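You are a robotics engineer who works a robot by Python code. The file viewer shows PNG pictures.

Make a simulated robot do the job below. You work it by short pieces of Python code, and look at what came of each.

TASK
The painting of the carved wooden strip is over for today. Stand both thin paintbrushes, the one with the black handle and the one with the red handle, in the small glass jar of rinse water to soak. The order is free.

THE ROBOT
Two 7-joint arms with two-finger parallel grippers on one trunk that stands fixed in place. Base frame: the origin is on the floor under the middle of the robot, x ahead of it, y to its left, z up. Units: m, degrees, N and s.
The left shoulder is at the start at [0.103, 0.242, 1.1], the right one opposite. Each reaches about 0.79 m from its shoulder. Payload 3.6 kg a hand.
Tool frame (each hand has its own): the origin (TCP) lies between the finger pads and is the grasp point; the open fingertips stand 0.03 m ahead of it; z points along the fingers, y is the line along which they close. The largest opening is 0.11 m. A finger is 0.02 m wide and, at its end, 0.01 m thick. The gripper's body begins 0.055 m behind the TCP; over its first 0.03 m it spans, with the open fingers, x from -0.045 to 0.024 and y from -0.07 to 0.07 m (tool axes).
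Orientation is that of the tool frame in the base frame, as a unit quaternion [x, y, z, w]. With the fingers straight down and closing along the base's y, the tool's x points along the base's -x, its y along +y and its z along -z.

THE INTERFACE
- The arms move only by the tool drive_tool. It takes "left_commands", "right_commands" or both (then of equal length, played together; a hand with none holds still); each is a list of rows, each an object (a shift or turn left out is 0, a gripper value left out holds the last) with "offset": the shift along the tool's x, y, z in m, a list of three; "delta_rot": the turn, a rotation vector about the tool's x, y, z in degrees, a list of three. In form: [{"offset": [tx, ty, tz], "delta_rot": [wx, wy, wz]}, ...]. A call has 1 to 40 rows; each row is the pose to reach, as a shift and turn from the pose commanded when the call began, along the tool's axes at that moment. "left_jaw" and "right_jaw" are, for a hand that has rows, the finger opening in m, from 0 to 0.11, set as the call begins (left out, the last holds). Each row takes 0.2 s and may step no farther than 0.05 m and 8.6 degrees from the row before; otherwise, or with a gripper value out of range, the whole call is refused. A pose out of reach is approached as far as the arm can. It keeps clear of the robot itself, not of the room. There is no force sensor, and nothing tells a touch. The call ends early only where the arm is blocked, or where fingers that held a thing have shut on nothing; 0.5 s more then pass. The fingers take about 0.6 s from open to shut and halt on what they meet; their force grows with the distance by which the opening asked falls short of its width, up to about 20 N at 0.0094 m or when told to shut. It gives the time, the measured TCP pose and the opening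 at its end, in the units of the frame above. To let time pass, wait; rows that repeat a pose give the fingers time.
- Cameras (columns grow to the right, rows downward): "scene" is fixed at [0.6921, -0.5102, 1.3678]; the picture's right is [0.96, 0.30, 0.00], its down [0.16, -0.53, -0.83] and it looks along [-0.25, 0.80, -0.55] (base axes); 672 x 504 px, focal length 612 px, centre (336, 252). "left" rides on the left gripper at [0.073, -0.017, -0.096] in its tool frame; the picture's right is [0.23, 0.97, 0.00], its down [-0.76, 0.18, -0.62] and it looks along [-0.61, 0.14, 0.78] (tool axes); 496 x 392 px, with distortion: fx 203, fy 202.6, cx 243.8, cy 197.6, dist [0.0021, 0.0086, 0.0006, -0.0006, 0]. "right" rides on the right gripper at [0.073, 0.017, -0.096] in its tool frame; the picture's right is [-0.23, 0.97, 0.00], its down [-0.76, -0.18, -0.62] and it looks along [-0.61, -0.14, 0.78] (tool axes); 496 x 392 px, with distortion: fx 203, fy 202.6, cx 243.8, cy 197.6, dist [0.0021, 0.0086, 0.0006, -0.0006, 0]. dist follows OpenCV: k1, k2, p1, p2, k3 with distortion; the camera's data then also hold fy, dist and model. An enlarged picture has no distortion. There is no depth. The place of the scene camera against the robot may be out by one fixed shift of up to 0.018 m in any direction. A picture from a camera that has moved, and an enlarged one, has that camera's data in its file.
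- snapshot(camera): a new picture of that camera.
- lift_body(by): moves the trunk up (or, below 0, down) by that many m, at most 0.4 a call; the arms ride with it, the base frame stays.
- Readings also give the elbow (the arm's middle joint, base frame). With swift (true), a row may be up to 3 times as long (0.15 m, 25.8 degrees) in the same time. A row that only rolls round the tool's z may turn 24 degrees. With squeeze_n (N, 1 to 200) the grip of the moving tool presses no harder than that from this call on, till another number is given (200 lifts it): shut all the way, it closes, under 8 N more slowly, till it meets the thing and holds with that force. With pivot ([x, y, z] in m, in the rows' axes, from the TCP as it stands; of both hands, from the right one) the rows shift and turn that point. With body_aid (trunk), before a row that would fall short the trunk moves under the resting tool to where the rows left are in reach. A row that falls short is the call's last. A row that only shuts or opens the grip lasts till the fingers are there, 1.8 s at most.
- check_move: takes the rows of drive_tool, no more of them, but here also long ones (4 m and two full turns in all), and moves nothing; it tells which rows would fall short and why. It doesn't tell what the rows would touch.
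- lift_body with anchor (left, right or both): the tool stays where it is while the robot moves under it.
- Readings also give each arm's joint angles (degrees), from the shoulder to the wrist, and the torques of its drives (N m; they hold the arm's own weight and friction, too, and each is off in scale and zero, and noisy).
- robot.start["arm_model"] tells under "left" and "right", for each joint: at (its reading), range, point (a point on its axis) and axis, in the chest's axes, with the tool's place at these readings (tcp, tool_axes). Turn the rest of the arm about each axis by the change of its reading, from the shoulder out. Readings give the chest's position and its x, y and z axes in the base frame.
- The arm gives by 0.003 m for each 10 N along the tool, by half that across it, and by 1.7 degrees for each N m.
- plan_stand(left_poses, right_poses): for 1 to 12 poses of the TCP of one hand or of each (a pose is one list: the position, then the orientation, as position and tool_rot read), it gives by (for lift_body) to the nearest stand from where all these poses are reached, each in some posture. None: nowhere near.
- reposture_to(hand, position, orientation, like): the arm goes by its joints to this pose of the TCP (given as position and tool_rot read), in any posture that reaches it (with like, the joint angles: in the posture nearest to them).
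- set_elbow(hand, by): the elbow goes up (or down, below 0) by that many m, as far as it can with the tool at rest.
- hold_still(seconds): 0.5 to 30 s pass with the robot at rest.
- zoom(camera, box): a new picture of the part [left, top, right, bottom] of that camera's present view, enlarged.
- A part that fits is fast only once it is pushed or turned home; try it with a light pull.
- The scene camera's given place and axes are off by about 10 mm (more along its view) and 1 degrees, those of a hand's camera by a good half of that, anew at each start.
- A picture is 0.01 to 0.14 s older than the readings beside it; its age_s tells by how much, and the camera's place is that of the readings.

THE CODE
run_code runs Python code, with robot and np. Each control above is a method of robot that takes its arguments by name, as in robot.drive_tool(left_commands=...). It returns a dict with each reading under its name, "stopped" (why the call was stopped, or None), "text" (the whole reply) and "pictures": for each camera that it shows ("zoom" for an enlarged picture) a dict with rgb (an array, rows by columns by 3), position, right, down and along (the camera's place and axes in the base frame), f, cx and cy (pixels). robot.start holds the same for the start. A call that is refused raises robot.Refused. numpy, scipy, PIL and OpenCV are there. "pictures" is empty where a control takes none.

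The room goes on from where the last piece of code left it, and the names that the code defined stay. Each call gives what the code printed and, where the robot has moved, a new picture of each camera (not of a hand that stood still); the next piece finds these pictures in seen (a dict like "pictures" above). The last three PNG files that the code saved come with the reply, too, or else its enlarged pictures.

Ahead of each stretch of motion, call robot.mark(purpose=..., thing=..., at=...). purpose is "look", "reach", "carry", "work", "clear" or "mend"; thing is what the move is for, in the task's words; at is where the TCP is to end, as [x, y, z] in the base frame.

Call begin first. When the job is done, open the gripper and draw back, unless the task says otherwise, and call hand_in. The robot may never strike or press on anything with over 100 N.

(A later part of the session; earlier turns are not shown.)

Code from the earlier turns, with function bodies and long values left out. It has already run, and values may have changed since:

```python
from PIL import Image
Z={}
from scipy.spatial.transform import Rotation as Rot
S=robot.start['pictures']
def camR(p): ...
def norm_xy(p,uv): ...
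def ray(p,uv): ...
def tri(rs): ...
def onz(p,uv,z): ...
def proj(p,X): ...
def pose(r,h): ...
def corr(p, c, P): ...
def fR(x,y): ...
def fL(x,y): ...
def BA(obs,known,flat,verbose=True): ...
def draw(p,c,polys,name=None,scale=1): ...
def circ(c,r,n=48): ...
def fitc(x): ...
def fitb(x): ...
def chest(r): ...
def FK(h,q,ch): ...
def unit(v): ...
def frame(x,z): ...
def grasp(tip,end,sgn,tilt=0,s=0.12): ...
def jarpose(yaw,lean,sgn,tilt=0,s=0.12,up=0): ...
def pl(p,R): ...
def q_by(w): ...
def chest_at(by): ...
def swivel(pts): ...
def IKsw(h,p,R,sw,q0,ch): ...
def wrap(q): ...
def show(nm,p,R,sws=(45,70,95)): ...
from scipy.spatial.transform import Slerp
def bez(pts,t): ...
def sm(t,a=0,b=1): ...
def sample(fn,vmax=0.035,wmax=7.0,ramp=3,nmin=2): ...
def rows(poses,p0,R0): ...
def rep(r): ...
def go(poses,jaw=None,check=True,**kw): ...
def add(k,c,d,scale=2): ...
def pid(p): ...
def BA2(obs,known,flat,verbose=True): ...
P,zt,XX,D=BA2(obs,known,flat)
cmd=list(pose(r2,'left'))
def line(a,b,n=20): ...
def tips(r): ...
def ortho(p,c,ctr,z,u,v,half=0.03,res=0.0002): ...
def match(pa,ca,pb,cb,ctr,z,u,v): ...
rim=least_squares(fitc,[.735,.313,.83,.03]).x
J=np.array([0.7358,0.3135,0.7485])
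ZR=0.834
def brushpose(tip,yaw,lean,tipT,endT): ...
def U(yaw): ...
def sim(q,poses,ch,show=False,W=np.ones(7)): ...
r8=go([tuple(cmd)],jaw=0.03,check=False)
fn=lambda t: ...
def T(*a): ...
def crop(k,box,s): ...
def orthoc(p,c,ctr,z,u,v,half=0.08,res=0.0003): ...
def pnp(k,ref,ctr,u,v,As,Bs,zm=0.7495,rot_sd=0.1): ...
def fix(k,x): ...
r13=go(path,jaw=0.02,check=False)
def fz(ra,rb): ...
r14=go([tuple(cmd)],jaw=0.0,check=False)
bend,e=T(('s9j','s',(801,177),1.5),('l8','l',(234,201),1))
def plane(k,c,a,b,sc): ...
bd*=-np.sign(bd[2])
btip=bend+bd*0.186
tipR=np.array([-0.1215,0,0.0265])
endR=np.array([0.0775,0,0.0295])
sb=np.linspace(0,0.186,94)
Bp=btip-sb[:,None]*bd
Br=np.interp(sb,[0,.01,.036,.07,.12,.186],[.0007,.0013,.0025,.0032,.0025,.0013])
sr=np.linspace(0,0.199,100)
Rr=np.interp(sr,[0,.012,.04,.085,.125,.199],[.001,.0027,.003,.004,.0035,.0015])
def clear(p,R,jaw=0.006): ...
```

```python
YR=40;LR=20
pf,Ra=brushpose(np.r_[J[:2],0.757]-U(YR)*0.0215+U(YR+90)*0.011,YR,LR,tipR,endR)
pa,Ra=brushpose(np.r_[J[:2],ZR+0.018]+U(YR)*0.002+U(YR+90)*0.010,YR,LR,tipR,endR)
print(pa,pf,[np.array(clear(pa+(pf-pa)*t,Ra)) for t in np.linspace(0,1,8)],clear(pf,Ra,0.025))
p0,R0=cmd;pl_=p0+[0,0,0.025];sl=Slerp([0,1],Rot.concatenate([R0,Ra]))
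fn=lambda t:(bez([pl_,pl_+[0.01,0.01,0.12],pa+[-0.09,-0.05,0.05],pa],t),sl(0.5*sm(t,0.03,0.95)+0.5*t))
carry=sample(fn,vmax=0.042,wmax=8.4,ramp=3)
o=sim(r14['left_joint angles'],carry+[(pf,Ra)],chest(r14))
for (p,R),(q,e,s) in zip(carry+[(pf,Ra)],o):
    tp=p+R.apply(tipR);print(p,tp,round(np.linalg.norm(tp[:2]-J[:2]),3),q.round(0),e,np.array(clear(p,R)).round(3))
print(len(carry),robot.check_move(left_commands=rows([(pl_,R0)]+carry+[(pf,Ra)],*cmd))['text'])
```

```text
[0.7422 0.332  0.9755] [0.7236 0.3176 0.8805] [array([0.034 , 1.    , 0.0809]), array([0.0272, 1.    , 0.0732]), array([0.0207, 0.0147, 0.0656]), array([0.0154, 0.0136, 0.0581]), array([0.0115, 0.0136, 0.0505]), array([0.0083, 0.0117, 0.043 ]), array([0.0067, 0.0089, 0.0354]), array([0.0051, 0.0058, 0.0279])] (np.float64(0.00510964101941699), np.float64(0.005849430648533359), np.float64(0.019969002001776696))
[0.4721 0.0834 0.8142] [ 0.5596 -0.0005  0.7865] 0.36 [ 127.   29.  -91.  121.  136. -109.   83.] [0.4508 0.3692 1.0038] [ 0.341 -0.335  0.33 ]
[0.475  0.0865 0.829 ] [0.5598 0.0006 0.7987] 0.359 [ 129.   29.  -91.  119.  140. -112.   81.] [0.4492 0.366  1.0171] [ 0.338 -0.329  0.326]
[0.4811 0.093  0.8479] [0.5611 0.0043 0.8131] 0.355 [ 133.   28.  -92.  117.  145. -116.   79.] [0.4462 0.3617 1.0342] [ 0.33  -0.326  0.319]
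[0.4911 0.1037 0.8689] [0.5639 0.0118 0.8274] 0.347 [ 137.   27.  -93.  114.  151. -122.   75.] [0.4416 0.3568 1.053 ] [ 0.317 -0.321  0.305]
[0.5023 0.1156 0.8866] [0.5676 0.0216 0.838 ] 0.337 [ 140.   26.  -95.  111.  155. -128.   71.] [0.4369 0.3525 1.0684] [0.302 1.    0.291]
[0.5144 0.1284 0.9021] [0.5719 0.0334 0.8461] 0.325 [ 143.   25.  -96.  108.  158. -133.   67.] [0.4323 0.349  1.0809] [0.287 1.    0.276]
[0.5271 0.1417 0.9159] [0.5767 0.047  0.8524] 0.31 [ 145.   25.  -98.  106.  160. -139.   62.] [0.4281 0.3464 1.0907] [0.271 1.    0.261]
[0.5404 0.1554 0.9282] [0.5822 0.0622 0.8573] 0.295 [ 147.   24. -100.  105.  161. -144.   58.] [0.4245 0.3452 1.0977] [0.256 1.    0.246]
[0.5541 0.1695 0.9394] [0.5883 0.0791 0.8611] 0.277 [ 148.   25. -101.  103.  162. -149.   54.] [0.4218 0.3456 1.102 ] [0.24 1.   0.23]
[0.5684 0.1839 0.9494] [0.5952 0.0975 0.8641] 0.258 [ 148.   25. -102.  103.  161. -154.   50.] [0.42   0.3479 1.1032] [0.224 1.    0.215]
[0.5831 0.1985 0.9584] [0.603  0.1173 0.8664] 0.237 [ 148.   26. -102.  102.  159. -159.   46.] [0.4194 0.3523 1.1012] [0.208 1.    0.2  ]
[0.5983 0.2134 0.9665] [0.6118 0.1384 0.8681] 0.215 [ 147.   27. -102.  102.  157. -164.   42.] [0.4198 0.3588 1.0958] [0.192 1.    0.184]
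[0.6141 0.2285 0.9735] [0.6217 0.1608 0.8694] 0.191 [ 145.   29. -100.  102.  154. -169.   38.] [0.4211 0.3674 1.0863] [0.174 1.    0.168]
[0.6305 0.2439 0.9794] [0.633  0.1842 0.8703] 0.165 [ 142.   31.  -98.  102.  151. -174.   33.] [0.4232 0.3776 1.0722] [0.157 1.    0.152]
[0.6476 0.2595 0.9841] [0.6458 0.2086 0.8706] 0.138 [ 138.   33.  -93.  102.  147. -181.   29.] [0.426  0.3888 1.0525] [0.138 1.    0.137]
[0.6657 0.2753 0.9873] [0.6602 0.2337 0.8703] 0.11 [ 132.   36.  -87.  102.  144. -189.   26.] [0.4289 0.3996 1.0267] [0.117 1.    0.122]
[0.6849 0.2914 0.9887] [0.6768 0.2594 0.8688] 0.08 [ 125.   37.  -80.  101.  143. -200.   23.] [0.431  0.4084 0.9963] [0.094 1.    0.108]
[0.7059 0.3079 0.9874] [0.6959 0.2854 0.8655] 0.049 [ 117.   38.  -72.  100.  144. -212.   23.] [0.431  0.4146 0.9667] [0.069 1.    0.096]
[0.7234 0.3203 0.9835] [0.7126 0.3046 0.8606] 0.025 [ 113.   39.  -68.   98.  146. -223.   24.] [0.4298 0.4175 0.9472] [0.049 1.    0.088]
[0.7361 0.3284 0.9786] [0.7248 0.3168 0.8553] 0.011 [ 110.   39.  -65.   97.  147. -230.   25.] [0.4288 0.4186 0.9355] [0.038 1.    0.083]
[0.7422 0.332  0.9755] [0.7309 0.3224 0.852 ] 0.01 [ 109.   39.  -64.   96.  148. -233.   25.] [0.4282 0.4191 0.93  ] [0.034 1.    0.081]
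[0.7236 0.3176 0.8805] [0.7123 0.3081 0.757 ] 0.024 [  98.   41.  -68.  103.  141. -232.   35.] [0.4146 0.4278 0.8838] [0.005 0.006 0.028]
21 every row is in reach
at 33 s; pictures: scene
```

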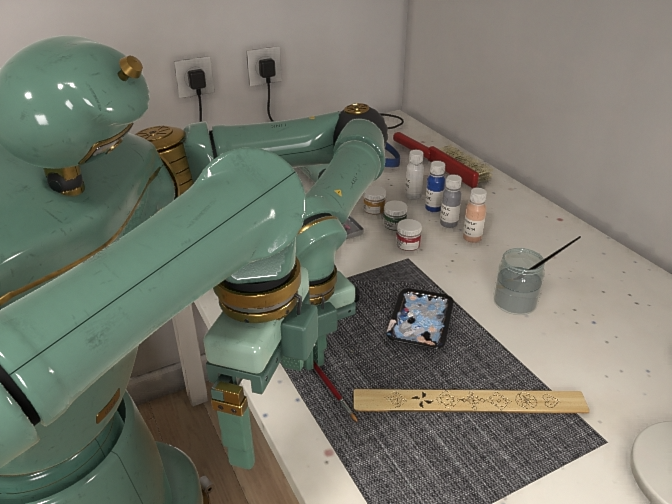

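```python
def make(YR,LR,a=-0.0215,b=0.011,t0=0.1,dy=-20):
    pf,Ra=brushpose(np.r_[J[:2],0.757]+U(YR)*a+U(YR+90)*b,YR,LR,tipR,endR)
    pa,Ra=brushpose(np.r_[J[:2],ZR+0.018]+U(YR)*0.002+U(YR+90)*0.010,YR,LR,tipR,endR)
    ang=np.arccos(-Ra.apply([0,0,1])[2]);Rt=Rot.from_rotvec(U(YR-90)*ang)
    roll=(Rt.inv()*Ra*R0.inv()).as_rotvec()
    def fn(t):
        s=0.5*sm(t,t0,1)+0.5*np.clip((t-t0)/(1-t0),0,1);w=0.5*sm(t,0,0.9)+0.5*t
        return bez([pl_,pl_+[0.02,0.01,0.11],pa+[-0.08,-0.06,0.05],pa],t),Rot.from_rotvec(U(YR-90+dy*(1-s))*ang*s)*Rot.from_rotvec(roll*w)*R0
    return sample(fn,vmax=0.042,wmax=8.4,ramp=3),pa,pf,Ra
carry,pa,pf,Ra=make(35,20,b=0.010)
ins=sample(lambda t:(pa+(pf-pa)*t,Ra),vmax=0.018,ramp=2)
o=sim(r14['left_joint angles'],carry+ins,chest(r14))
for (p,R),(q,e,s) in zip(carry+ins,o):
    tp=p+R.apply(tipR);print(p,tp,round(np.linalg.norm(tp[:2]-J[:2]),3),q.round(0),e.round(3),np.array(clear(p,R)).round(3))
print(len(carry),robot.check_move(left_commands=rows([(pl_,R0)]+carry+ins,*cmd))['text'])
```

```text
[0.4729 0.0834 0.8142] [ 0.5598 -0.0015  0.7877] 0.361 [ 126.   30.  -90.  121.  136. -109.   82.] [0.45  0.372 1.001] [ 0.341 -0.334  0.33 ]
[0.4771 0.0866 0.8282] [ 0.5597 -0.0026  0.8017] 0.362 [ 127.   30.  -89.  120.  139. -111.   78.] [0.448 0.374 1.008] [ 0.337 -0.332  0.325]
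[0.4847 0.093  0.846 ] [ 0.5604 -0.0023  0.8202] 0.361 [ 129.   31.  -88.  119.  141. -113.   74.] [0.444 0.378 1.015] [ 0.328 -0.335  0.317]
[0.4957 0.1028 0.8652] [0.5624 0.0007 0.8412] 0.358 [ 131.   32.  -86.  118.  143. -117.   68.] [0.439 0.384 1.024] [ 0.31  -0.29   0.303]
[0.5074 0.1137 0.8818] [0.5646 0.0059 0.858 ] 0.352 [ 132.   33.  -85.  117.  143. -121.   62.] [0.434 0.389 1.029] [0.29  1.    0.288]
[0.5197 0.1253 0.8964] [0.5668 0.013  0.8713] 0.345 [ 133.   34.  -83.  116.  143. -125.   57.] [0.43  0.394 1.033] [0.27  1.    0.273]
[0.5323 0.1374 0.9096] [0.5695 0.0221 0.8814] 0.335 [ 133.   35.  -82.  116.  143. -128.   51.] [0.427 0.399 1.035] [0.25  1.    0.257]
[0.5453 0.1499 0.9215] [0.5727 0.0332 0.8885] 0.324 [ 133.   36.  -81.  115.  142. -132.   45.] [0.424 0.403 1.035] [0.231 1.    0.242]
[0.5586 0.1627 0.9325] [0.5768 0.0462 0.893 ] 0.311 [ 133.   37.  -80.  115.  140. -136.   39.] [0.422 0.407 1.034] [0.215 1.    0.226]
[0.5721 0.1757 0.9424] [0.5821 0.0611 0.8952] 0.296 [ 132.   38.  -78.  114.  138. -139.   33.] [0.42  0.411 1.03 ] [0.2   1.    0.211]
[0.586  0.1891 0.9515] [0.5886 0.0781 0.8955] 0.278 [ 131.   39.  -76.  113.  136. -143.   27.] [0.42  0.414 1.025] [0.187 1.    0.196]
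[0.6001 0.2026 0.9598] [0.5966 0.097  0.8942] 0.257 [ 129.   39.  -74.  113.  132. -146.   20.] [0.42  0.417 1.018] [0.176 1.    0.182]
[0.6146 0.2164 0.9672] [0.6061 0.118  0.8917] 0.235 [ 127.   40.  -72.  112.  129. -150.   13.] [0.421 0.419 1.009] [0.166 1.    0.167]
[0.6294 0.2305 0.9737] [0.6173 0.1408 0.8884] 0.209 [ 124.   40.  -69.  111.  124. -153.    6.] [0.423 0.42  0.996] [0.156 1.    0.153]
[0.6447 0.2448 0.9792] [0.6301 0.1654 0.8847] 0.182 [ 120.   39.  -65.  110.  118. -156.   -3.] [0.426 0.42  0.979] [0.144 1.    0.14 ]
[0.6605 0.2595 0.9836] [0.6445 0.1916 0.8806] 0.152 [ 114.   38.  -59.  109.  111. -159.  -12.] [0.431 0.416 0.957] [0.13  1.    0.126]
[0.6769 0.2746 0.9867] [0.6607 0.2193 0.8764] 0.12 [ 107.   36.  -50.  107.   99. -160.  -26.] [0.437 0.406 0.926] [0.114 1.    0.112]
[0.6943 0.2902 0.988 ] [0.6788 0.2483 0.8719] 0.087 [ 102.   34.  -45.  106.   81. -152.  -46.] [0.438 0.399 0.904] [0.094 1.    0.098]
[0.7132 0.3066 0.9866] [0.6992 0.2782 0.8663] 0.051 [ 102.   36.  -49.  103.   68. -138.  -60.] [0.432 0.409 0.906] [0.067 1.    0.087]
[0.7285 0.3193 0.9828] [0.7159 0.3009 0.8605] 0.024 [ 103.   38.  -53.  101.   60. -129.  -68.] [0.428 0.417 0.909] [0.047 1.    0.081]
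[0.7387 0.3274 0.9784] [0.7266 0.3157 0.8552] 0.009 [ 103.   39.  -55.   99.   55. -124.  -72.] [0.425 0.421 0.91 ] [0.036 1.    0.079]
[0.7438 0.3313 0.9755] [0.7317 0.3228 0.852 ] 0.01 [ 103.   40.  -56.   98.   53. -122.  -74.] [0.424 0.422 0.91 ] [0.034 1.    0.078]
[0.7428 0.3306 0.9702] [0.7306 0.3221 0.8467] 0.01 [ 103.   40.  -57.   99.   53. -122.  -73.] [0.423 0.423 0.908] [0.031 1.    0.075]
[0.7406 0.3291 0.9596] [0.7285 0.3206 0.8362] 0.01 [ 101.   40.  -57.  100.   52. -122.  -72.] [0.421 0.425 0.902] [0.026 1.    0.069]
[0.7374 0.3268 0.9438] [0.7253 0.3183 0.8203] 0.012 [ 100.   41.  -58.  102.   51. -122.  -70.] [0.417 0.427 0.894] [0.019 0.015 0.06 ]
[0.7342 0.3246 0.928 ] [0.7221 0.3161 0.8045] 0.014 [  98.   41.  -58.  103.   50. -122.  -69.] [0.414 0.429 0.887] [0.013 0.014 0.052]
[0.731  0.3223 0.9121] [0.7189 0.3139 0.7887] 0.017 [  96.   42.  -59.  104.   49. -121.  -67.] [0.411 0.431 0.879] [0.009 0.013 0.043]
[0.7278 0.3201 0.8963] [0.7157 0.3116 0.7728] 0.02 [  94.   42.  -60.  105.   48. -121.  -66.] [0.408 0.432 0.872] [0.006 0.01  0.034]
[0.7256 0.3186 0.8858] [0.7135 0.3101 0.7623] 0.023 [  93.   42.  -61.  106.   47. -121.  -65.] [0.406 0.433 0.867] [0.005 0.007 0.028]
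[0.7246 0.3178 0.8805] [0.7125 0.3094 0.757 ] 0.024 [  92.   42.  -61.  106.   46. -121.  -64.] [0.404 0.433 0.865] [0.004 0.006 0.026]
22 every row is in reach
at 33 s; pictures: scene
```

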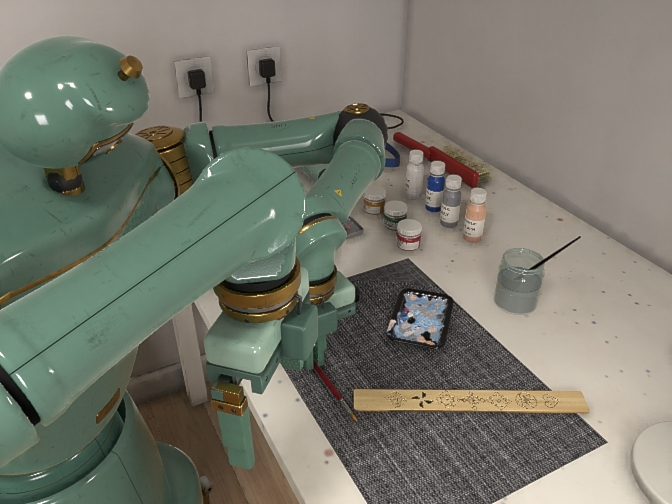

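```python
def make(YR,LR,a=-0.0215,b=0.011,t0=0.1,t1=1,dy=-20,pw=1,w0=0,w1=0.9):
    pf,Ra=brushpose(np.r_[J[:2],0.757]+U(YR)*a+U(YR+90)*b,YR,LR,tipR,endR)
    pa,Ra=brushpose(np.r_[J[:2],ZR+0.018]+U(YR)*0.0+U(YR+90)*b,YR,LR,tipR,endR)
    ang=np.arccos(-Ra.apply([0,0,1])[2]);Rt=Rot.from_rotvec(U(YR-90)*ang)
    roll=(Rt.inv()*Ra*R0.inv()).as_rotvec()
    def fn(t):
        s=0.5*sm(t,t0,t1)+0.5*np.clip((t-t0)/(t1-t0),0,1);w=0.5*sm(t,w0,w1)+0.5*t
        return bez([pl_,pl_+[0.02,0.01,0.11],pa+[-0.08,-0.06,0.05],pa],t),Rot.from_rotvec(U(YR-90+dy*(1-t**pw))*ang*s)*Rot.from_rotvec(roll*w)*R0
    return sample(fn,vmax=0.042,wmax=8.4,ramp=3),pa,pf,Ra
for YR in [20,30]:
  for dy,pw in [(0,1),(-30,1),(-60,1),(-30,3),(-50,3)]:
    for t1 in [0.7,1]:
        carry,pa,pf,Ra=make(YR,18,b=0.005,t0=0.03,t1=t1,dy=dy,pw=pw)
        o=sim(r14['left_joint angles'],carry+[(pf,Ra)],chest(r14));Q=np.array([a[0] for a in o])
        print(YR,dy,pw,t1,len(carry),'q6min',Q[:,5].min().round(),'q5max',Q[:,4].max().round(),'maxstep',np.abs(np.diff(Q[:-1],axis=0)).max().round(),'elbow',o[-1][1].round(3),'tipz',min((p+R.apply(tipR))[2] for p,R in carry[4:]).round(3))
```

```text
20 0 1 0.7 24 q6min -148.0 q5max 137.0 maxstep 15.0 elbow [0.374 0.478 0.911] tipz 0.848
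20 0 1 1 23 q6min -153.0 q5max 141.0 maxstep 18.0 elbow [0.372 0.459 0.844] tipz 0.852
20 -30 1 0.7 25 q6min -129.0 q5max 136.0 maxstep 10.0 elbow [0.374 0.478 0.915] tipz 0.852
20 -30 1 1 24 q6min -138.0 q5max 138.0 maxstep 12.0 elbow [0.373 0.465 0.86 ] tipz 0.852
20 -60 1 0.7 26 q6min -114.0 q5max 136.0 maxstep 8.0 elbow [0.373 0.477 0.902] tipz 0.852
20 -60 1 1 25 q6min -126.0 q5max 137.0 maxstep 10.0 elbow [0.373 0.466 0.861] tipz 0.852
20 -30 3 0.7 26 q6min -120.0 q5max 136.0 maxstep 10.0 elbow [0.373 0.476 0.901] tipz 0.852
20 -30 3 1 25 q6min -128.0 q5max 138.0 maxstep 11.0 elbow [0.373 0.463 0.854] tipz 0.852
20 -50 3 0.7 28 q6min -112.0 q5max 136.0 maxstep 9.0 elbow [0.373 0.472 0.88 ] tipz 0.852
20 -50 3 1 26 q6min -119.0 q5max 137.0 maxstep 10.0 elbow [0.372 0.459 0.844] tipz 0.852
30 0 1 0.7 23 q6min -162.0 q5max 139.0 maxstep 21.0 elbow [0.397 0.454 0.906] tipz 0.846
30 0 1 1 22 q6min -170.0 q5max 143.0 maxstep 29.0 elbow [0.395 0.438 0.851] tipz 0.851
30 -30 1 0.7 24 q6min -140.0 q5max 137.0 maxstep 11.0 elbow [0.398 0.457 0.929] tipz 0.852
30 -30 1 1 23 q6min -147.0 q5max 139.0 maxstep 13.0 elbow [0.396 0.447 0.876] tipz 0.852
30 -60 1 0.7 26 q6min -122.0 q5max 136.0 maxstep 8.0 elbow [0.398 0.456 0.924] tipz 0.852
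30 -60 1 1 24 q6min -133.0 q5max 137.0 maxstep 10.0 elbow [0.396 0.449 0.883] tipz 0.852
30 -30 3 0.7 25 q6min -127.0 q5max 136.0 maxstep 10.0 elbow [0.398 0.456 0.921] tipz 0.852
30 -30 3 1 24 q6min -135.0 q5max 138.0 maxstep 11.0 elbow [0.396 0.447 0.875] tipz 0.852
30 -50 3 0.7 27 q6min -114.0 q5max 136.0 maxstep 9.0 elbow [0.397 0.453 0.901] tipz 0.852
30 -50 3 1 25 q6min -122.0 q5max 137.0 maxstep 10.0 elbow [0.396 0.445 0.869] tipz 0.852
at 33 s; pictures: none, as the robot has not moved
```

```python
YR=30;bb=None
for b in np.arange(-0.004,0.015,0.001):
    for a in np.arange(-0.025,-0.018,0.0005):
        c=clear(*brushpose(np.r_[J[:2],0.757]+U(YR)*a+U(YR+90)*b,YR,18,tipR,endR),0.025)
        if b>=0.0069 and (bb is None or min(c)>bb[0]): bb=(min(c),a,b,c)
print(bb)
carry,pa,pf,Ra=make(YR,18,a=bb[1],b=bb[2],t0=0.03,t1=0.68,dy=-35,pw=1)
ins=sample(lambda t:(pa+(pf-pa)*t,Ra),vmax=0.018,ramp=2)
o=sim(r14['left_joint angles'],carry+ins,chest(r14))
for (p,R),(q,e,s) in list(zip(carry+ins,o))[::2]:
    tp=p+R.apply(tipR);print(p,tp,round(np.linalg.norm(tp[:2]-J[:2]),3),q.round(0),e.round(3),np.array(clear(p,R)).round(3))
print(len(carry),robot.check_move(left_commands=rows([(pl_,R0)]+carry+ins,*cmd))['text'])
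robot.mark(purpose='carry',thing='paintbrush with the red handle',at=[float(a) for a in pf])
r15=go(sample(lambda t:(p0+(pl_-p0)*t,R0),vmax=0.014,ramp=1),check=False)
Z['l15']=robot.zoom(camera='left',box=[130,0,390,205])['pictures']['zoom']
Z['s15']=robot.zoom(camera='scene',box=[255,312,415,432])['pictures']['zoom']
Z['r15']=robot.zoom(camera='right',box=[336,0,496,126])['pictures']['zoom']
p,R=pose(r15,'left');ov=[(line(p+R.apply(tipR),p+R.apply(endR),10),(0,255,255))]
Image.fromarray(np.hstack([Z['l14']['rgb'],Z['l15']['rgb'],draw(Z['r15'],'r',ov)])).save('a.png');draw(Z['s15'],'s',ov,'b.png',1.2);
```

```text
(np.float64(0.005958369439657441), np.float64(-0.023), np.float64(0.006999999999999999), (np.float64(0.005982909674008648), np.float64(0.005958369439657441), np.float64(0.015654904853426695)))
[0.4729 0.0834 0.8141] [ 0.5597 -0.0016  0.7876] 0.361 [ 126.   30.  -90.  121.  136. -109.   82.] [0.45  0.372 1.001] [ 0.341 -0.334  0.33 ]
[0.4823 0.0907 0.841 ] [ 0.5615 -0.0034  0.8223] 0.362 [ 129.   31.  -88.  122.  136. -112.   77.] [0.443 0.379 1.014] [ 0.329 -0.335  0.318]
[0.5    0.1064 0.8721] [0.5644 0.0005 0.862 ] 0.357 [ 131.   34.  -85.  125.  132. -117.   70.] [0.434 0.392 1.026] [ 0.295 -0.273  0.294]
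[0.5196 0.1244 0.8969] [0.5678 0.0102 0.8864] 0.347 [ 132.   36.  -82.  128.  127. -122.   61.] [0.425 0.404 1.03 ] [0.259 1.    0.269]
[0.5405 0.144  0.918 ] [0.5743 0.026  0.8983] 0.33 [ 132.   39.  -81.  130.  121. -128.   52.] [0.419 0.415 1.027] [0.228 1.    0.245]
[0.5627 0.165  0.9365] [0.5864 0.0484 0.9002] 0.304 [ 130.   41.  -79.  132.  113. -133.   41.] [0.415 0.425 1.017] [0.205 1.    0.222]
[0.5865 0.1874 0.9528] [0.6053 0.0786 0.8956] 0.269 [ 126.   43.  -77.  132.  103. -137.   26.] [0.411 0.435 0.999] [0.19  1.    0.199]
[0.6122 0.2115 0.967 ] [0.6307 0.1174 0.8878] 0.222 [ 121.   45.  -74.  131.   90. -136.    7.] [0.407 0.444 0.979] [0.174 1.    0.174]
[0.6405 0.2378 0.9787] [0.6604 0.1651 0.8798] 0.166 [ 118.   48.  -74.  128.   75. -130.  -14.] [0.401 0.453 0.967] [0.146 1.    0.147]
[0.6736 0.2679 0.9869] [0.685  0.2195 0.8729] 0.107 [ 119.   49.  -76.  120.   69. -122.  -36.] [0.396 0.458 0.97 ] [0.106 1.    0.116]
[0.7114 0.3008 0.9869] [0.7117 0.2775 0.8648] 0.043 [ 120.   49.  -79.  110.   63. -114.  -55.] [0.396 0.457 0.973] [0.057 1.    0.087]
[0.7367 0.3212 0.9786] [0.7293 0.313  0.8547] 0.007 [ 121.   47.  -81.  103.   59. -109.  -65.] [0.401 0.452 0.973] [0.033 1.    0.075]
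[0.7403 0.3242 0.9706] [0.7312 0.3189 0.8467] 0.007 [ 120.   47.  -82.  103.   58. -109.  -66.] [0.402 0.452 0.971] [0.029 1.    0.07 ]
[0.7347 0.321  0.9442] [0.7257 0.3157 0.8203] 0.01 [ 117.   48.  -83.  105.   56. -109.  -63.] [0.4   0.455 0.96 ] [0.018 0.016 0.056]
[0.7281 0.3171 0.9126] [0.719  0.3119 0.7887] 0.017 [ 114.   49.  -85.  108.   54. -110.  -59.] [0.398 0.457 0.946] [0.009 0.013 0.039]
[0.7226 0.3139 0.8862] [0.7135 0.3087 0.7623] 0.023 [ 112.   49.  -87.  109.   51. -110.  -56.] [0.397 0.458 0.935] [0.006 0.007 0.026]
24 every row is in reach
stopped None
time_s 33.7
left_position [0.4712, 0.0815, 0.8059]
left_tool_rot [0.369, 0.929, 0.0, -0.002]
left_grip_width 0.0059
left_joint angles [125.7, 29.7, -90.9, 121.5, 134.8, -108.0, 82.8]
left_joint torques [12.69, -0.23, 7.13, -0.24, 0.06, 0.07, -0.02]
left_elbow [0.4507, 0.371, 0.9963]
right_position [0.5188, -0.1565, 0.9582]
right_tool_rot [0.0, 1.0, 0.0, -0.001]
chest position [0.1527, 0.0005, 0.9544]
err [-0.     -0.0009 -0.0005] [ 0.0841  0.2133 -0.311 ]
at 34 s; pictures: scene, left, a.png, b.png
```

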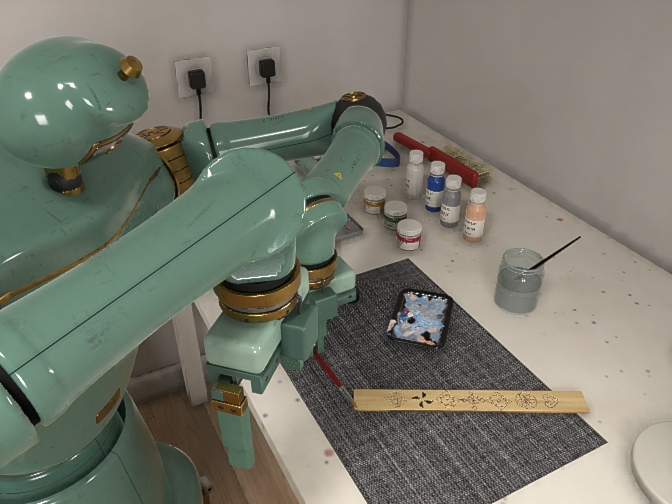

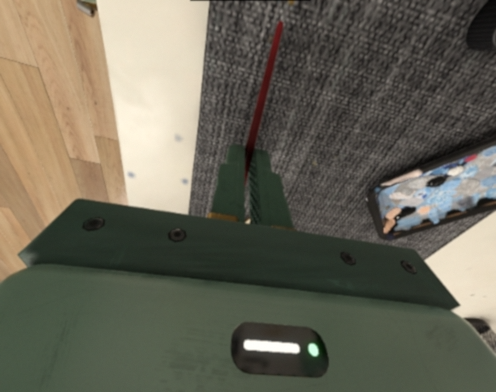

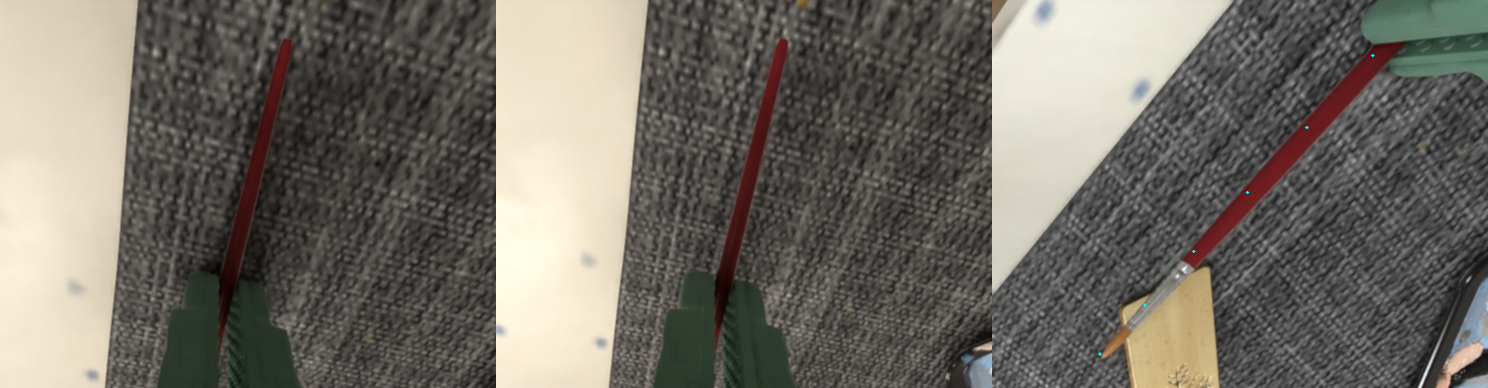

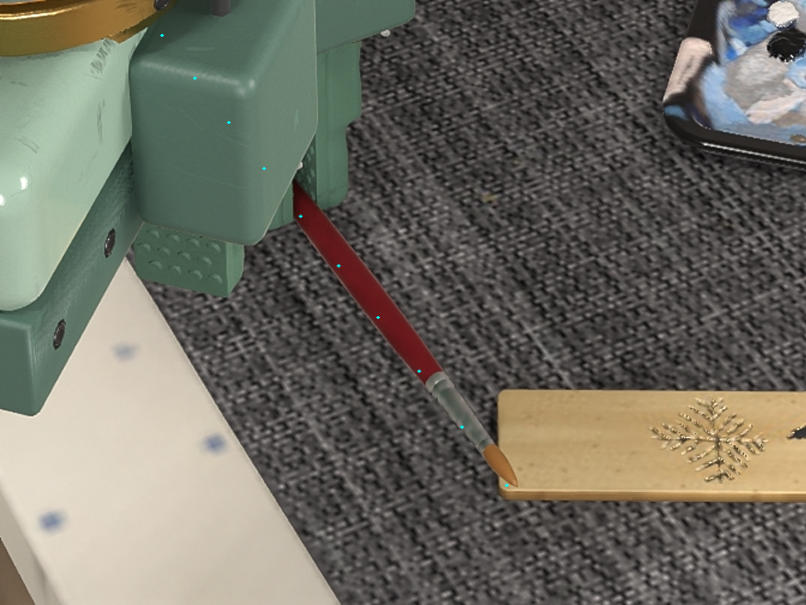

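```python
tp,e=T(('s15','s',(516,486),1.2),('r15','r',(109,360),1));print(R.inv().apply(tp-p),cmd[1].inv().apply(tp-cmd[0]),e)
tipR=np.array([-0.123,0.0012,0.0268]);endR=np.array([0.076,0.0008,0.0293])
carry,pa,pf,Ra=make(YR,18,a=bb[1],b=bb[2],t0=0.03,t1=0.68,dy=-35,pw=1)
robot.mark(purpose='carry',thing='paintbrush with the red handle',at=[float(a) for a in pf])
assert 'every row is in reach' in robot.check_move(left_commands=rows(carry,*cmd))['text']
r16=go(carry,check=False)
Z['s16']=robot.zoom(camera='scene',box=[390,110,672,325])['pictures']['zoom']
Z['l16']=robot.snapshot(camera='left')['pictures']['left']
p,R=pose(r16,'left')
ov=[(line(p+R.apply(tipR),p+R.apply(endR),10),(0,255,255)),(tips(r16),(255,255,0)),(circ(rim[:3],rim[3]),(0,0,255)),(line(btip,bend,10),(255,0,0))]
draw(Z['s16'],'s',ov,'a.png',1.5);draw(Z['l16'],'l',ov,'b.png',1.5);
```

```text
[-0.1231  0.0021  0.0261] [-0.1236  0.0006  0.027 ] [np.float64(0.00031052401163388435), np.float64(0.0003105240116339755)]
stopped None
time_s 38.8
left_position [0.7436, 0.3259, 0.9781]
left_tool_rot [0.779, 0.206, 0.572, -0.152]
left_grip_width 0.0059
left_joint angles [118.8, 47.1, -78.6, 101.8, 58.5, -109.0, -69.1]
left_joint torques [13.55, 0.26, 8.0, 0.68, -1.0, -0.25, -0.05]
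left_elbow [0.4049, 0.4508, 0.9667]
right_position [0.5188, -0.1565, 0.9583]
right_tool_rot [0.0, 1.0, 0.0, -0.001]
chest position [0.1529, 0.0005, 0.9542]
err [0.0023 0.     0.0007] [-0.1     0.0861 -0.2924]
at 39 s; pictures: scene, left, a.png, b.png
```

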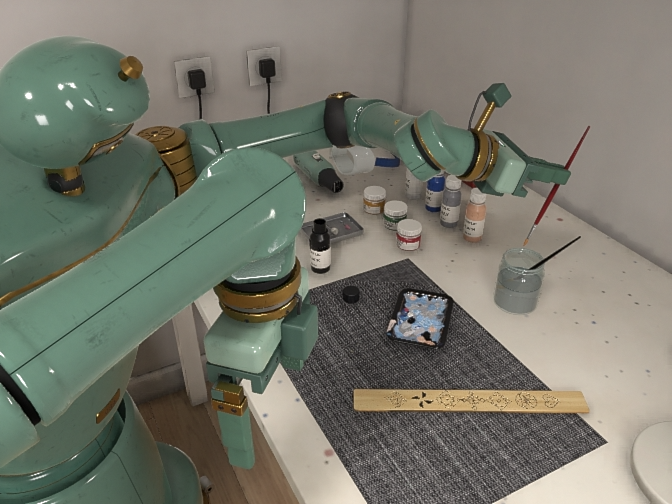

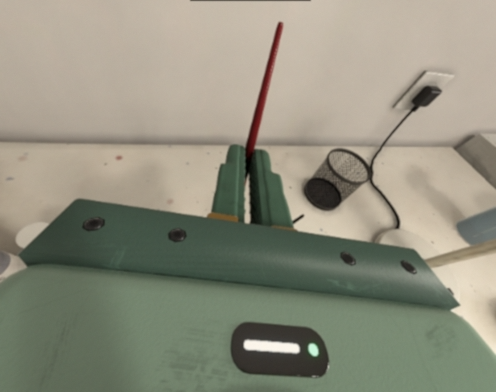

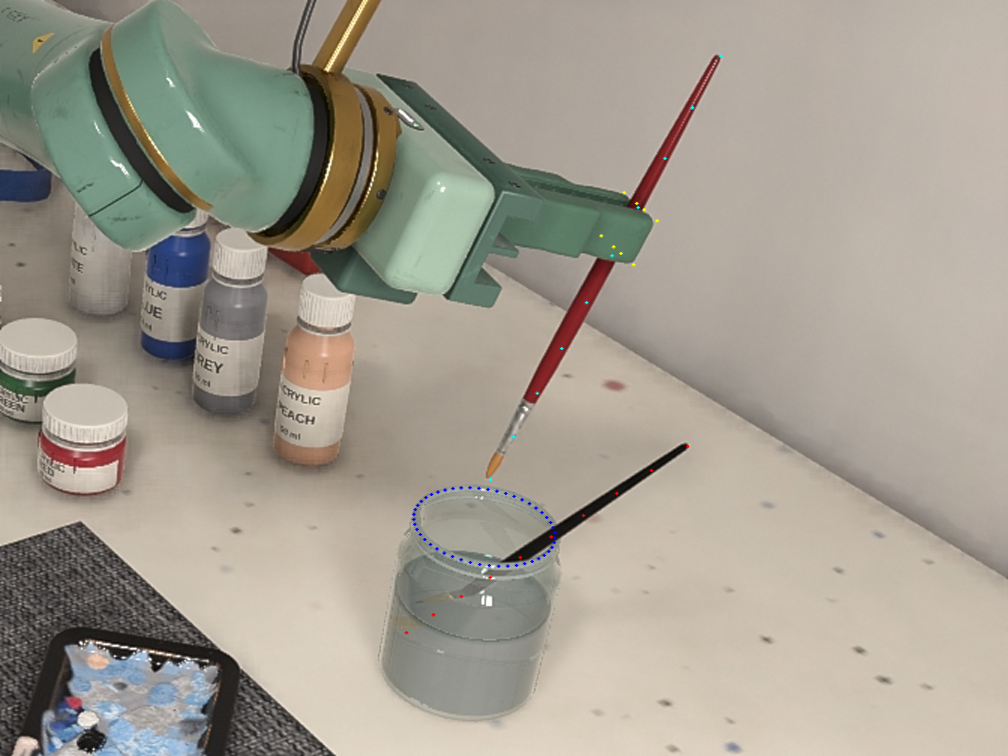

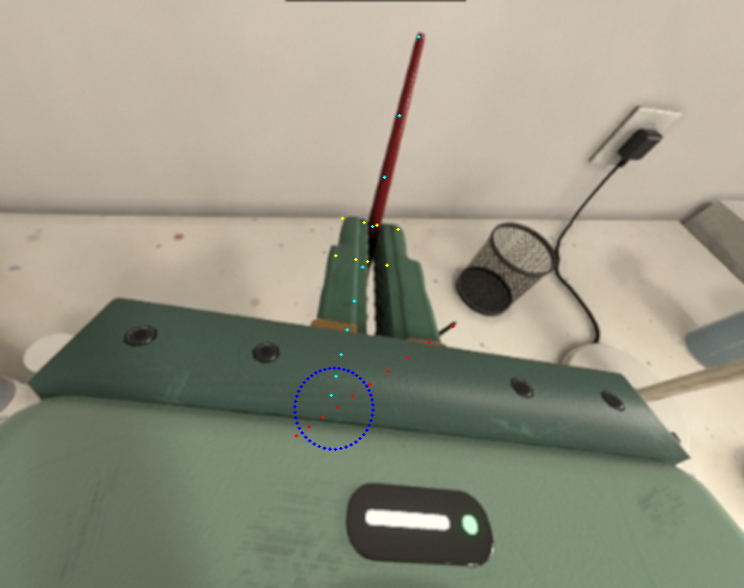

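```python
pf=pf+[0,0,-0.001]
robot.mark(purpose='carry',thing='paintbrush with the red handle',at=[float(a) for a in pf])
ins=sample(lambda t:(pa+(pf-pa)*t,Ra),vmax=0.018,ramp=2)
r17=go(ins,check=False);print('Fz',fz(r16,r17))
Z['s17']=robot.zoom(camera='scene',box=[420,160,640,325])['pictures']['zoom']
p,R=pose(r17,'left')
ov=[(line(p+R.apply(tipR),p+R.apply(endR),10),(0,255,255)),(circ(rim[:3],rim[3]),(0,0,255)),(line(btip,bend,10),(255,0,0))]
draw(Z['s17'],'s',ov,'a.png',1.5);
```

```text
stopped None
time_s 40.9
left_position [0.7238, 0.3154, 0.8818]
left_tool_rot [0.779, 0.207, 0.573, -0.152]
left_grip_width 0.0059
left_joint angles [109.4, 49.2, -84.1, 109.3, 50.1, -110.1, -57.2]
left_joint torques [13.79, 1.07, 7.96, 0.96, -0.96, -0.39, -0.14]
left_elbow [0.3968, 0.4576, 0.9269]
right_position [0.5187, -0.1564, 0.9583]
right_tool_rot [0.0, 1.0, 0.0, -0.001]
chest position [0.1527, 0.0006, 0.9543]
err [0.0024 0.001  0.0004] [-0.1417 -0.0207 -0.2207]
Fz -0.3
at 41 s; pictures: scene, left, a.png
```

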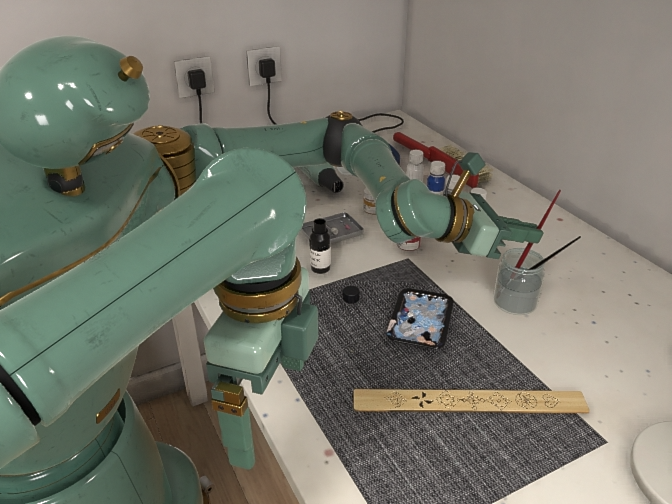

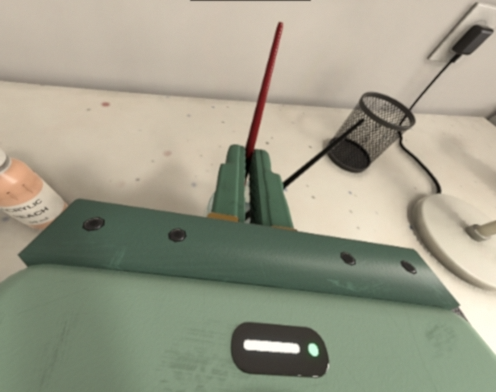

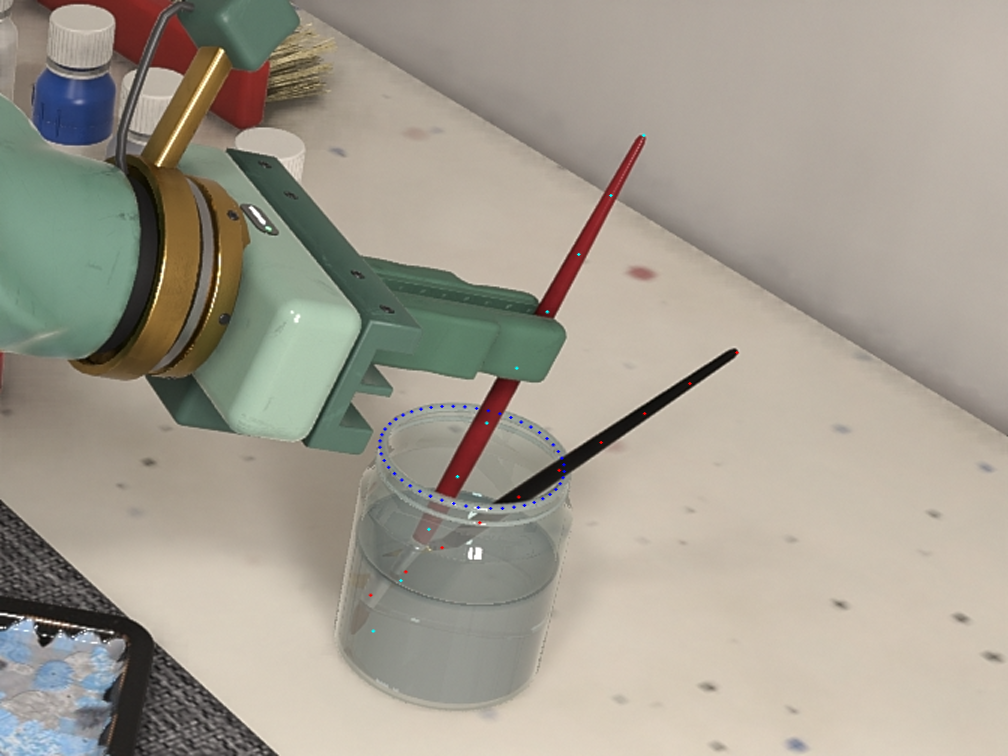

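```python
robot.mark(purpose='clear',thing='paintbrush with the red handle',at=[float(a) for a in cmd[0]])
r18=go([tuple(cmd)],jaw=0.026,check=False)
Z['s18']=robot.zoom(camera='scene',box=[420,160,640,325])['pictures']['zoom']
p0,R0=cmd;back=R0.apply([0,0,-1]);pe=p0+back*0.10+[0,0,0.07]
out=sample(lambda t:(bez([p0,p0+back*0.06+[0,0,0.01],pe],t),R0),vmax=0.03,ramp=2)
sim(r18['left_joint angles'],out,chest(r18),True)
print(robot.check_move(left_commands=rows(out,*cmd))['text'])
```

```text
stopped None
time_s 41.4
left_position [0.7235, 0.3152, 0.8819]
left_tool_rot [0.779, 0.207, 0.572, -0.152]
left_grip_width 0.026
left_joint angles [109.4, 49.2, -84.0, 109.4, 50.2, -110.2, -57.2]
left_joint torques [13.94, 0.22, 7.96, 1.06, -0.99, -0.42, -0.08]
left_elbow [0.3968, 0.4576, 0.9269]
right_position [0.5188, -0.1565, 0.9582]
right_tool_rot [0.0, 1.0, 0.0, -0.001]
chest position [0.1528, 0.0005, 0.9543]
err [0.0021 0.0008 0.0005] [-0.1656  0.0684 -0.2032]
[0.7142 0.3102 0.8857] [ 109.   49.  -84.  111.   52. -113.  -56.] [0.3955 0.4592 0.927 ] 86
[0.7005 0.3023 0.8957] [ 110.   49.  -82.  114.   55. -118.  -53.] [0.3955 0.4594 0.9293] 85
[0.6817 0.2915 0.9135] [ 111.   49.  -80.  118.   61. -126.  -50.] [0.397  0.4581 0.9344] 84
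[0.6653 0.282  0.9342] [ 112.   48.  -78.  121.   69. -134.  -46.] [0.4    0.4552 0.9419] 83
[0.651  0.2737 0.9569] [ 115.   47.  -76.  124.   77. -141.  -41.] [0.4036 0.4512 0.9525] 83
[0.6426 0.2689 0.9729] [ 117.   46.  -75.  124.   83. -146.  -38.] [0.4059 0.4482 0.9622] 83
[0.6387 0.2666 0.9811] [ 118.   46.  -75.  125.   86. -149.  -36.] [0.4067 0.4467 0.968 ] 83
every row is in reach
at 41 s; pictures: scene, left, 296_zoom.png
```

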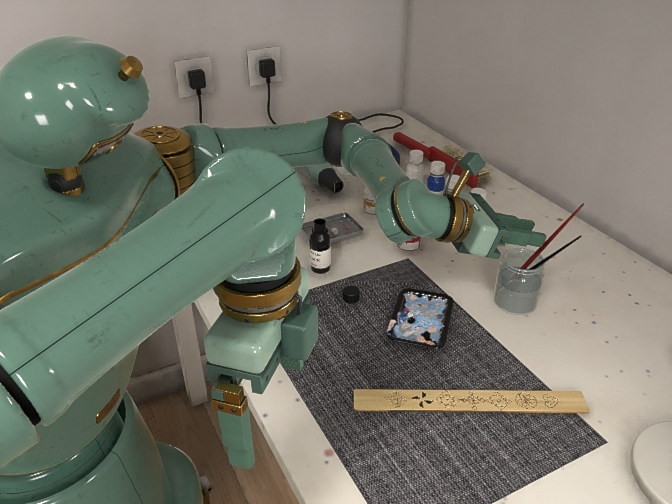

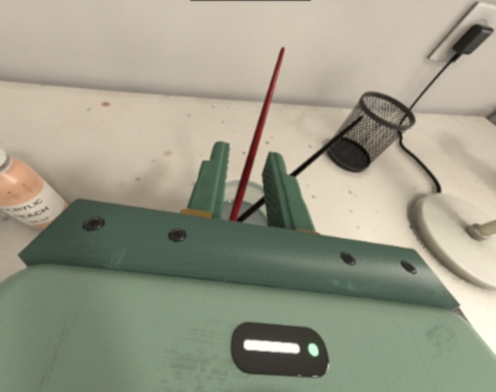

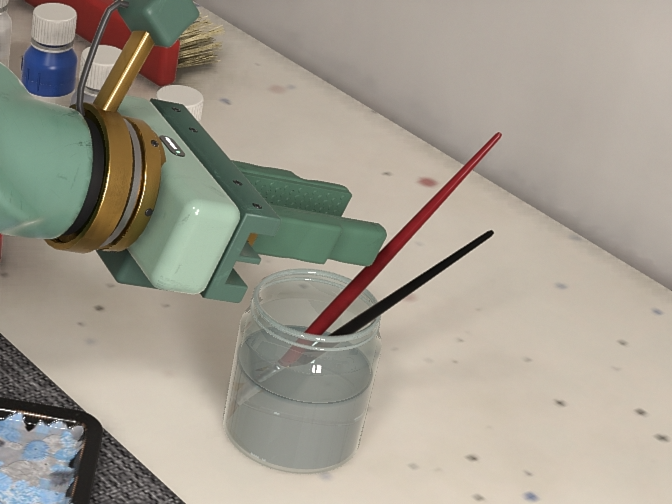

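```python
robot.mark(purpose='clear',thing='paintbrush with the red handle',at=[float(a) for a in pe])
r19=go(out,check=False)
Z['s19']=robot.zoom(camera='scene',box=[445,190,625,325])['pictures']['zoom']
fin=robot.snapshot(camera='scene')['pictures']['scene']
draw(Z['s19'],'s',[(circ(rim[:3],rim[3]),(0,0,255))],'a.png',1.5)
Image.fromarray(np.hstack([S['scene']['rgb'],fin['rgb']])).save('b.png')
```

```text
stopped None
time_s 43.3
left_position [0.6408, 0.2668, 0.9808]
left_tool_rot [0.779, 0.207, 0.572, -0.152]
left_grip_width 0.026
left_joint angles [119.5, 46.3, -75.7, 124.6, 86.1, -147.1, -37.3]
left_joint torques [12.4, 0.33, 6.9, 0.1, -0.88, -0.7, -0.04]
left_elbow [0.4038, 0.4478, 0.9717]
right_position [0.5188, -0.1564, 0.9582]
right_tool_rot [0.0, 1.0, 0.0, -0.001]
chest position [0.1537, -0.0007, 0.9523]
err [ 0.0021  0.0002 -0.0003] [-0.1656  0.0684 -0.2032]
at 43 s; pictures: scene, left, a.png, b.png
```

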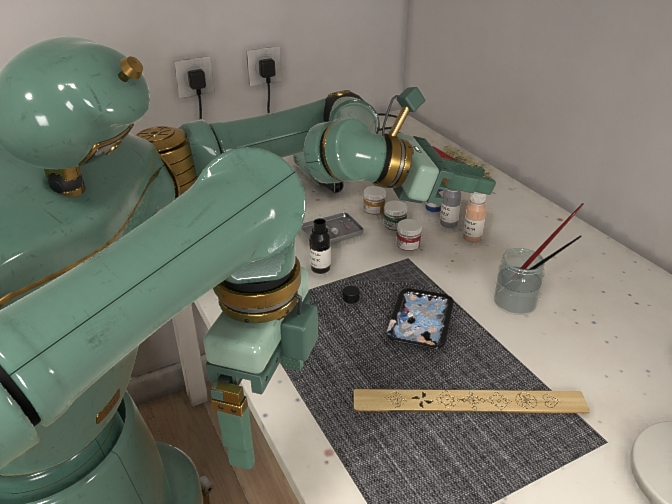

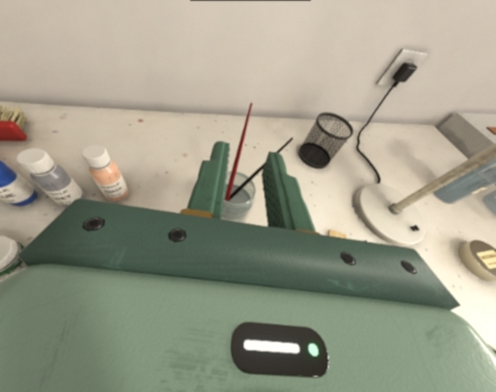

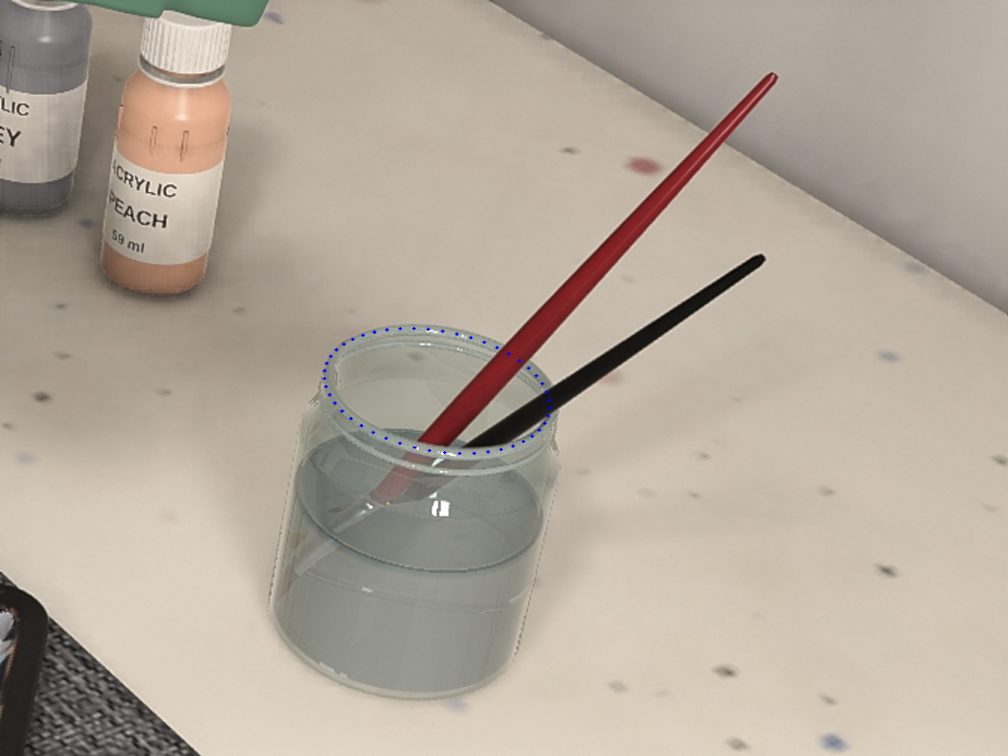

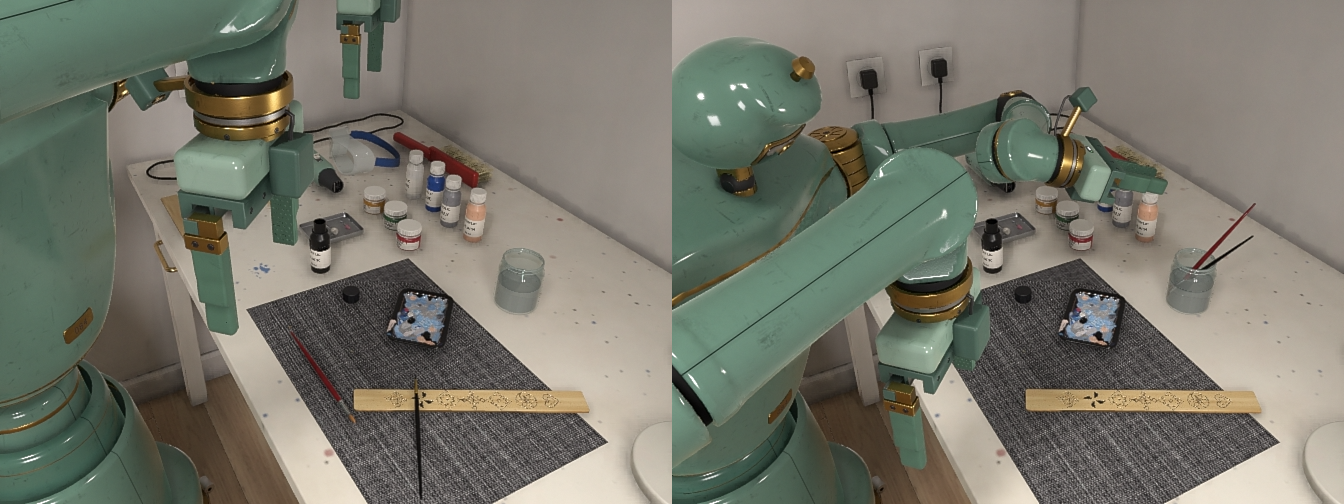

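Request:
hand_in()

```text
Handed in.
```

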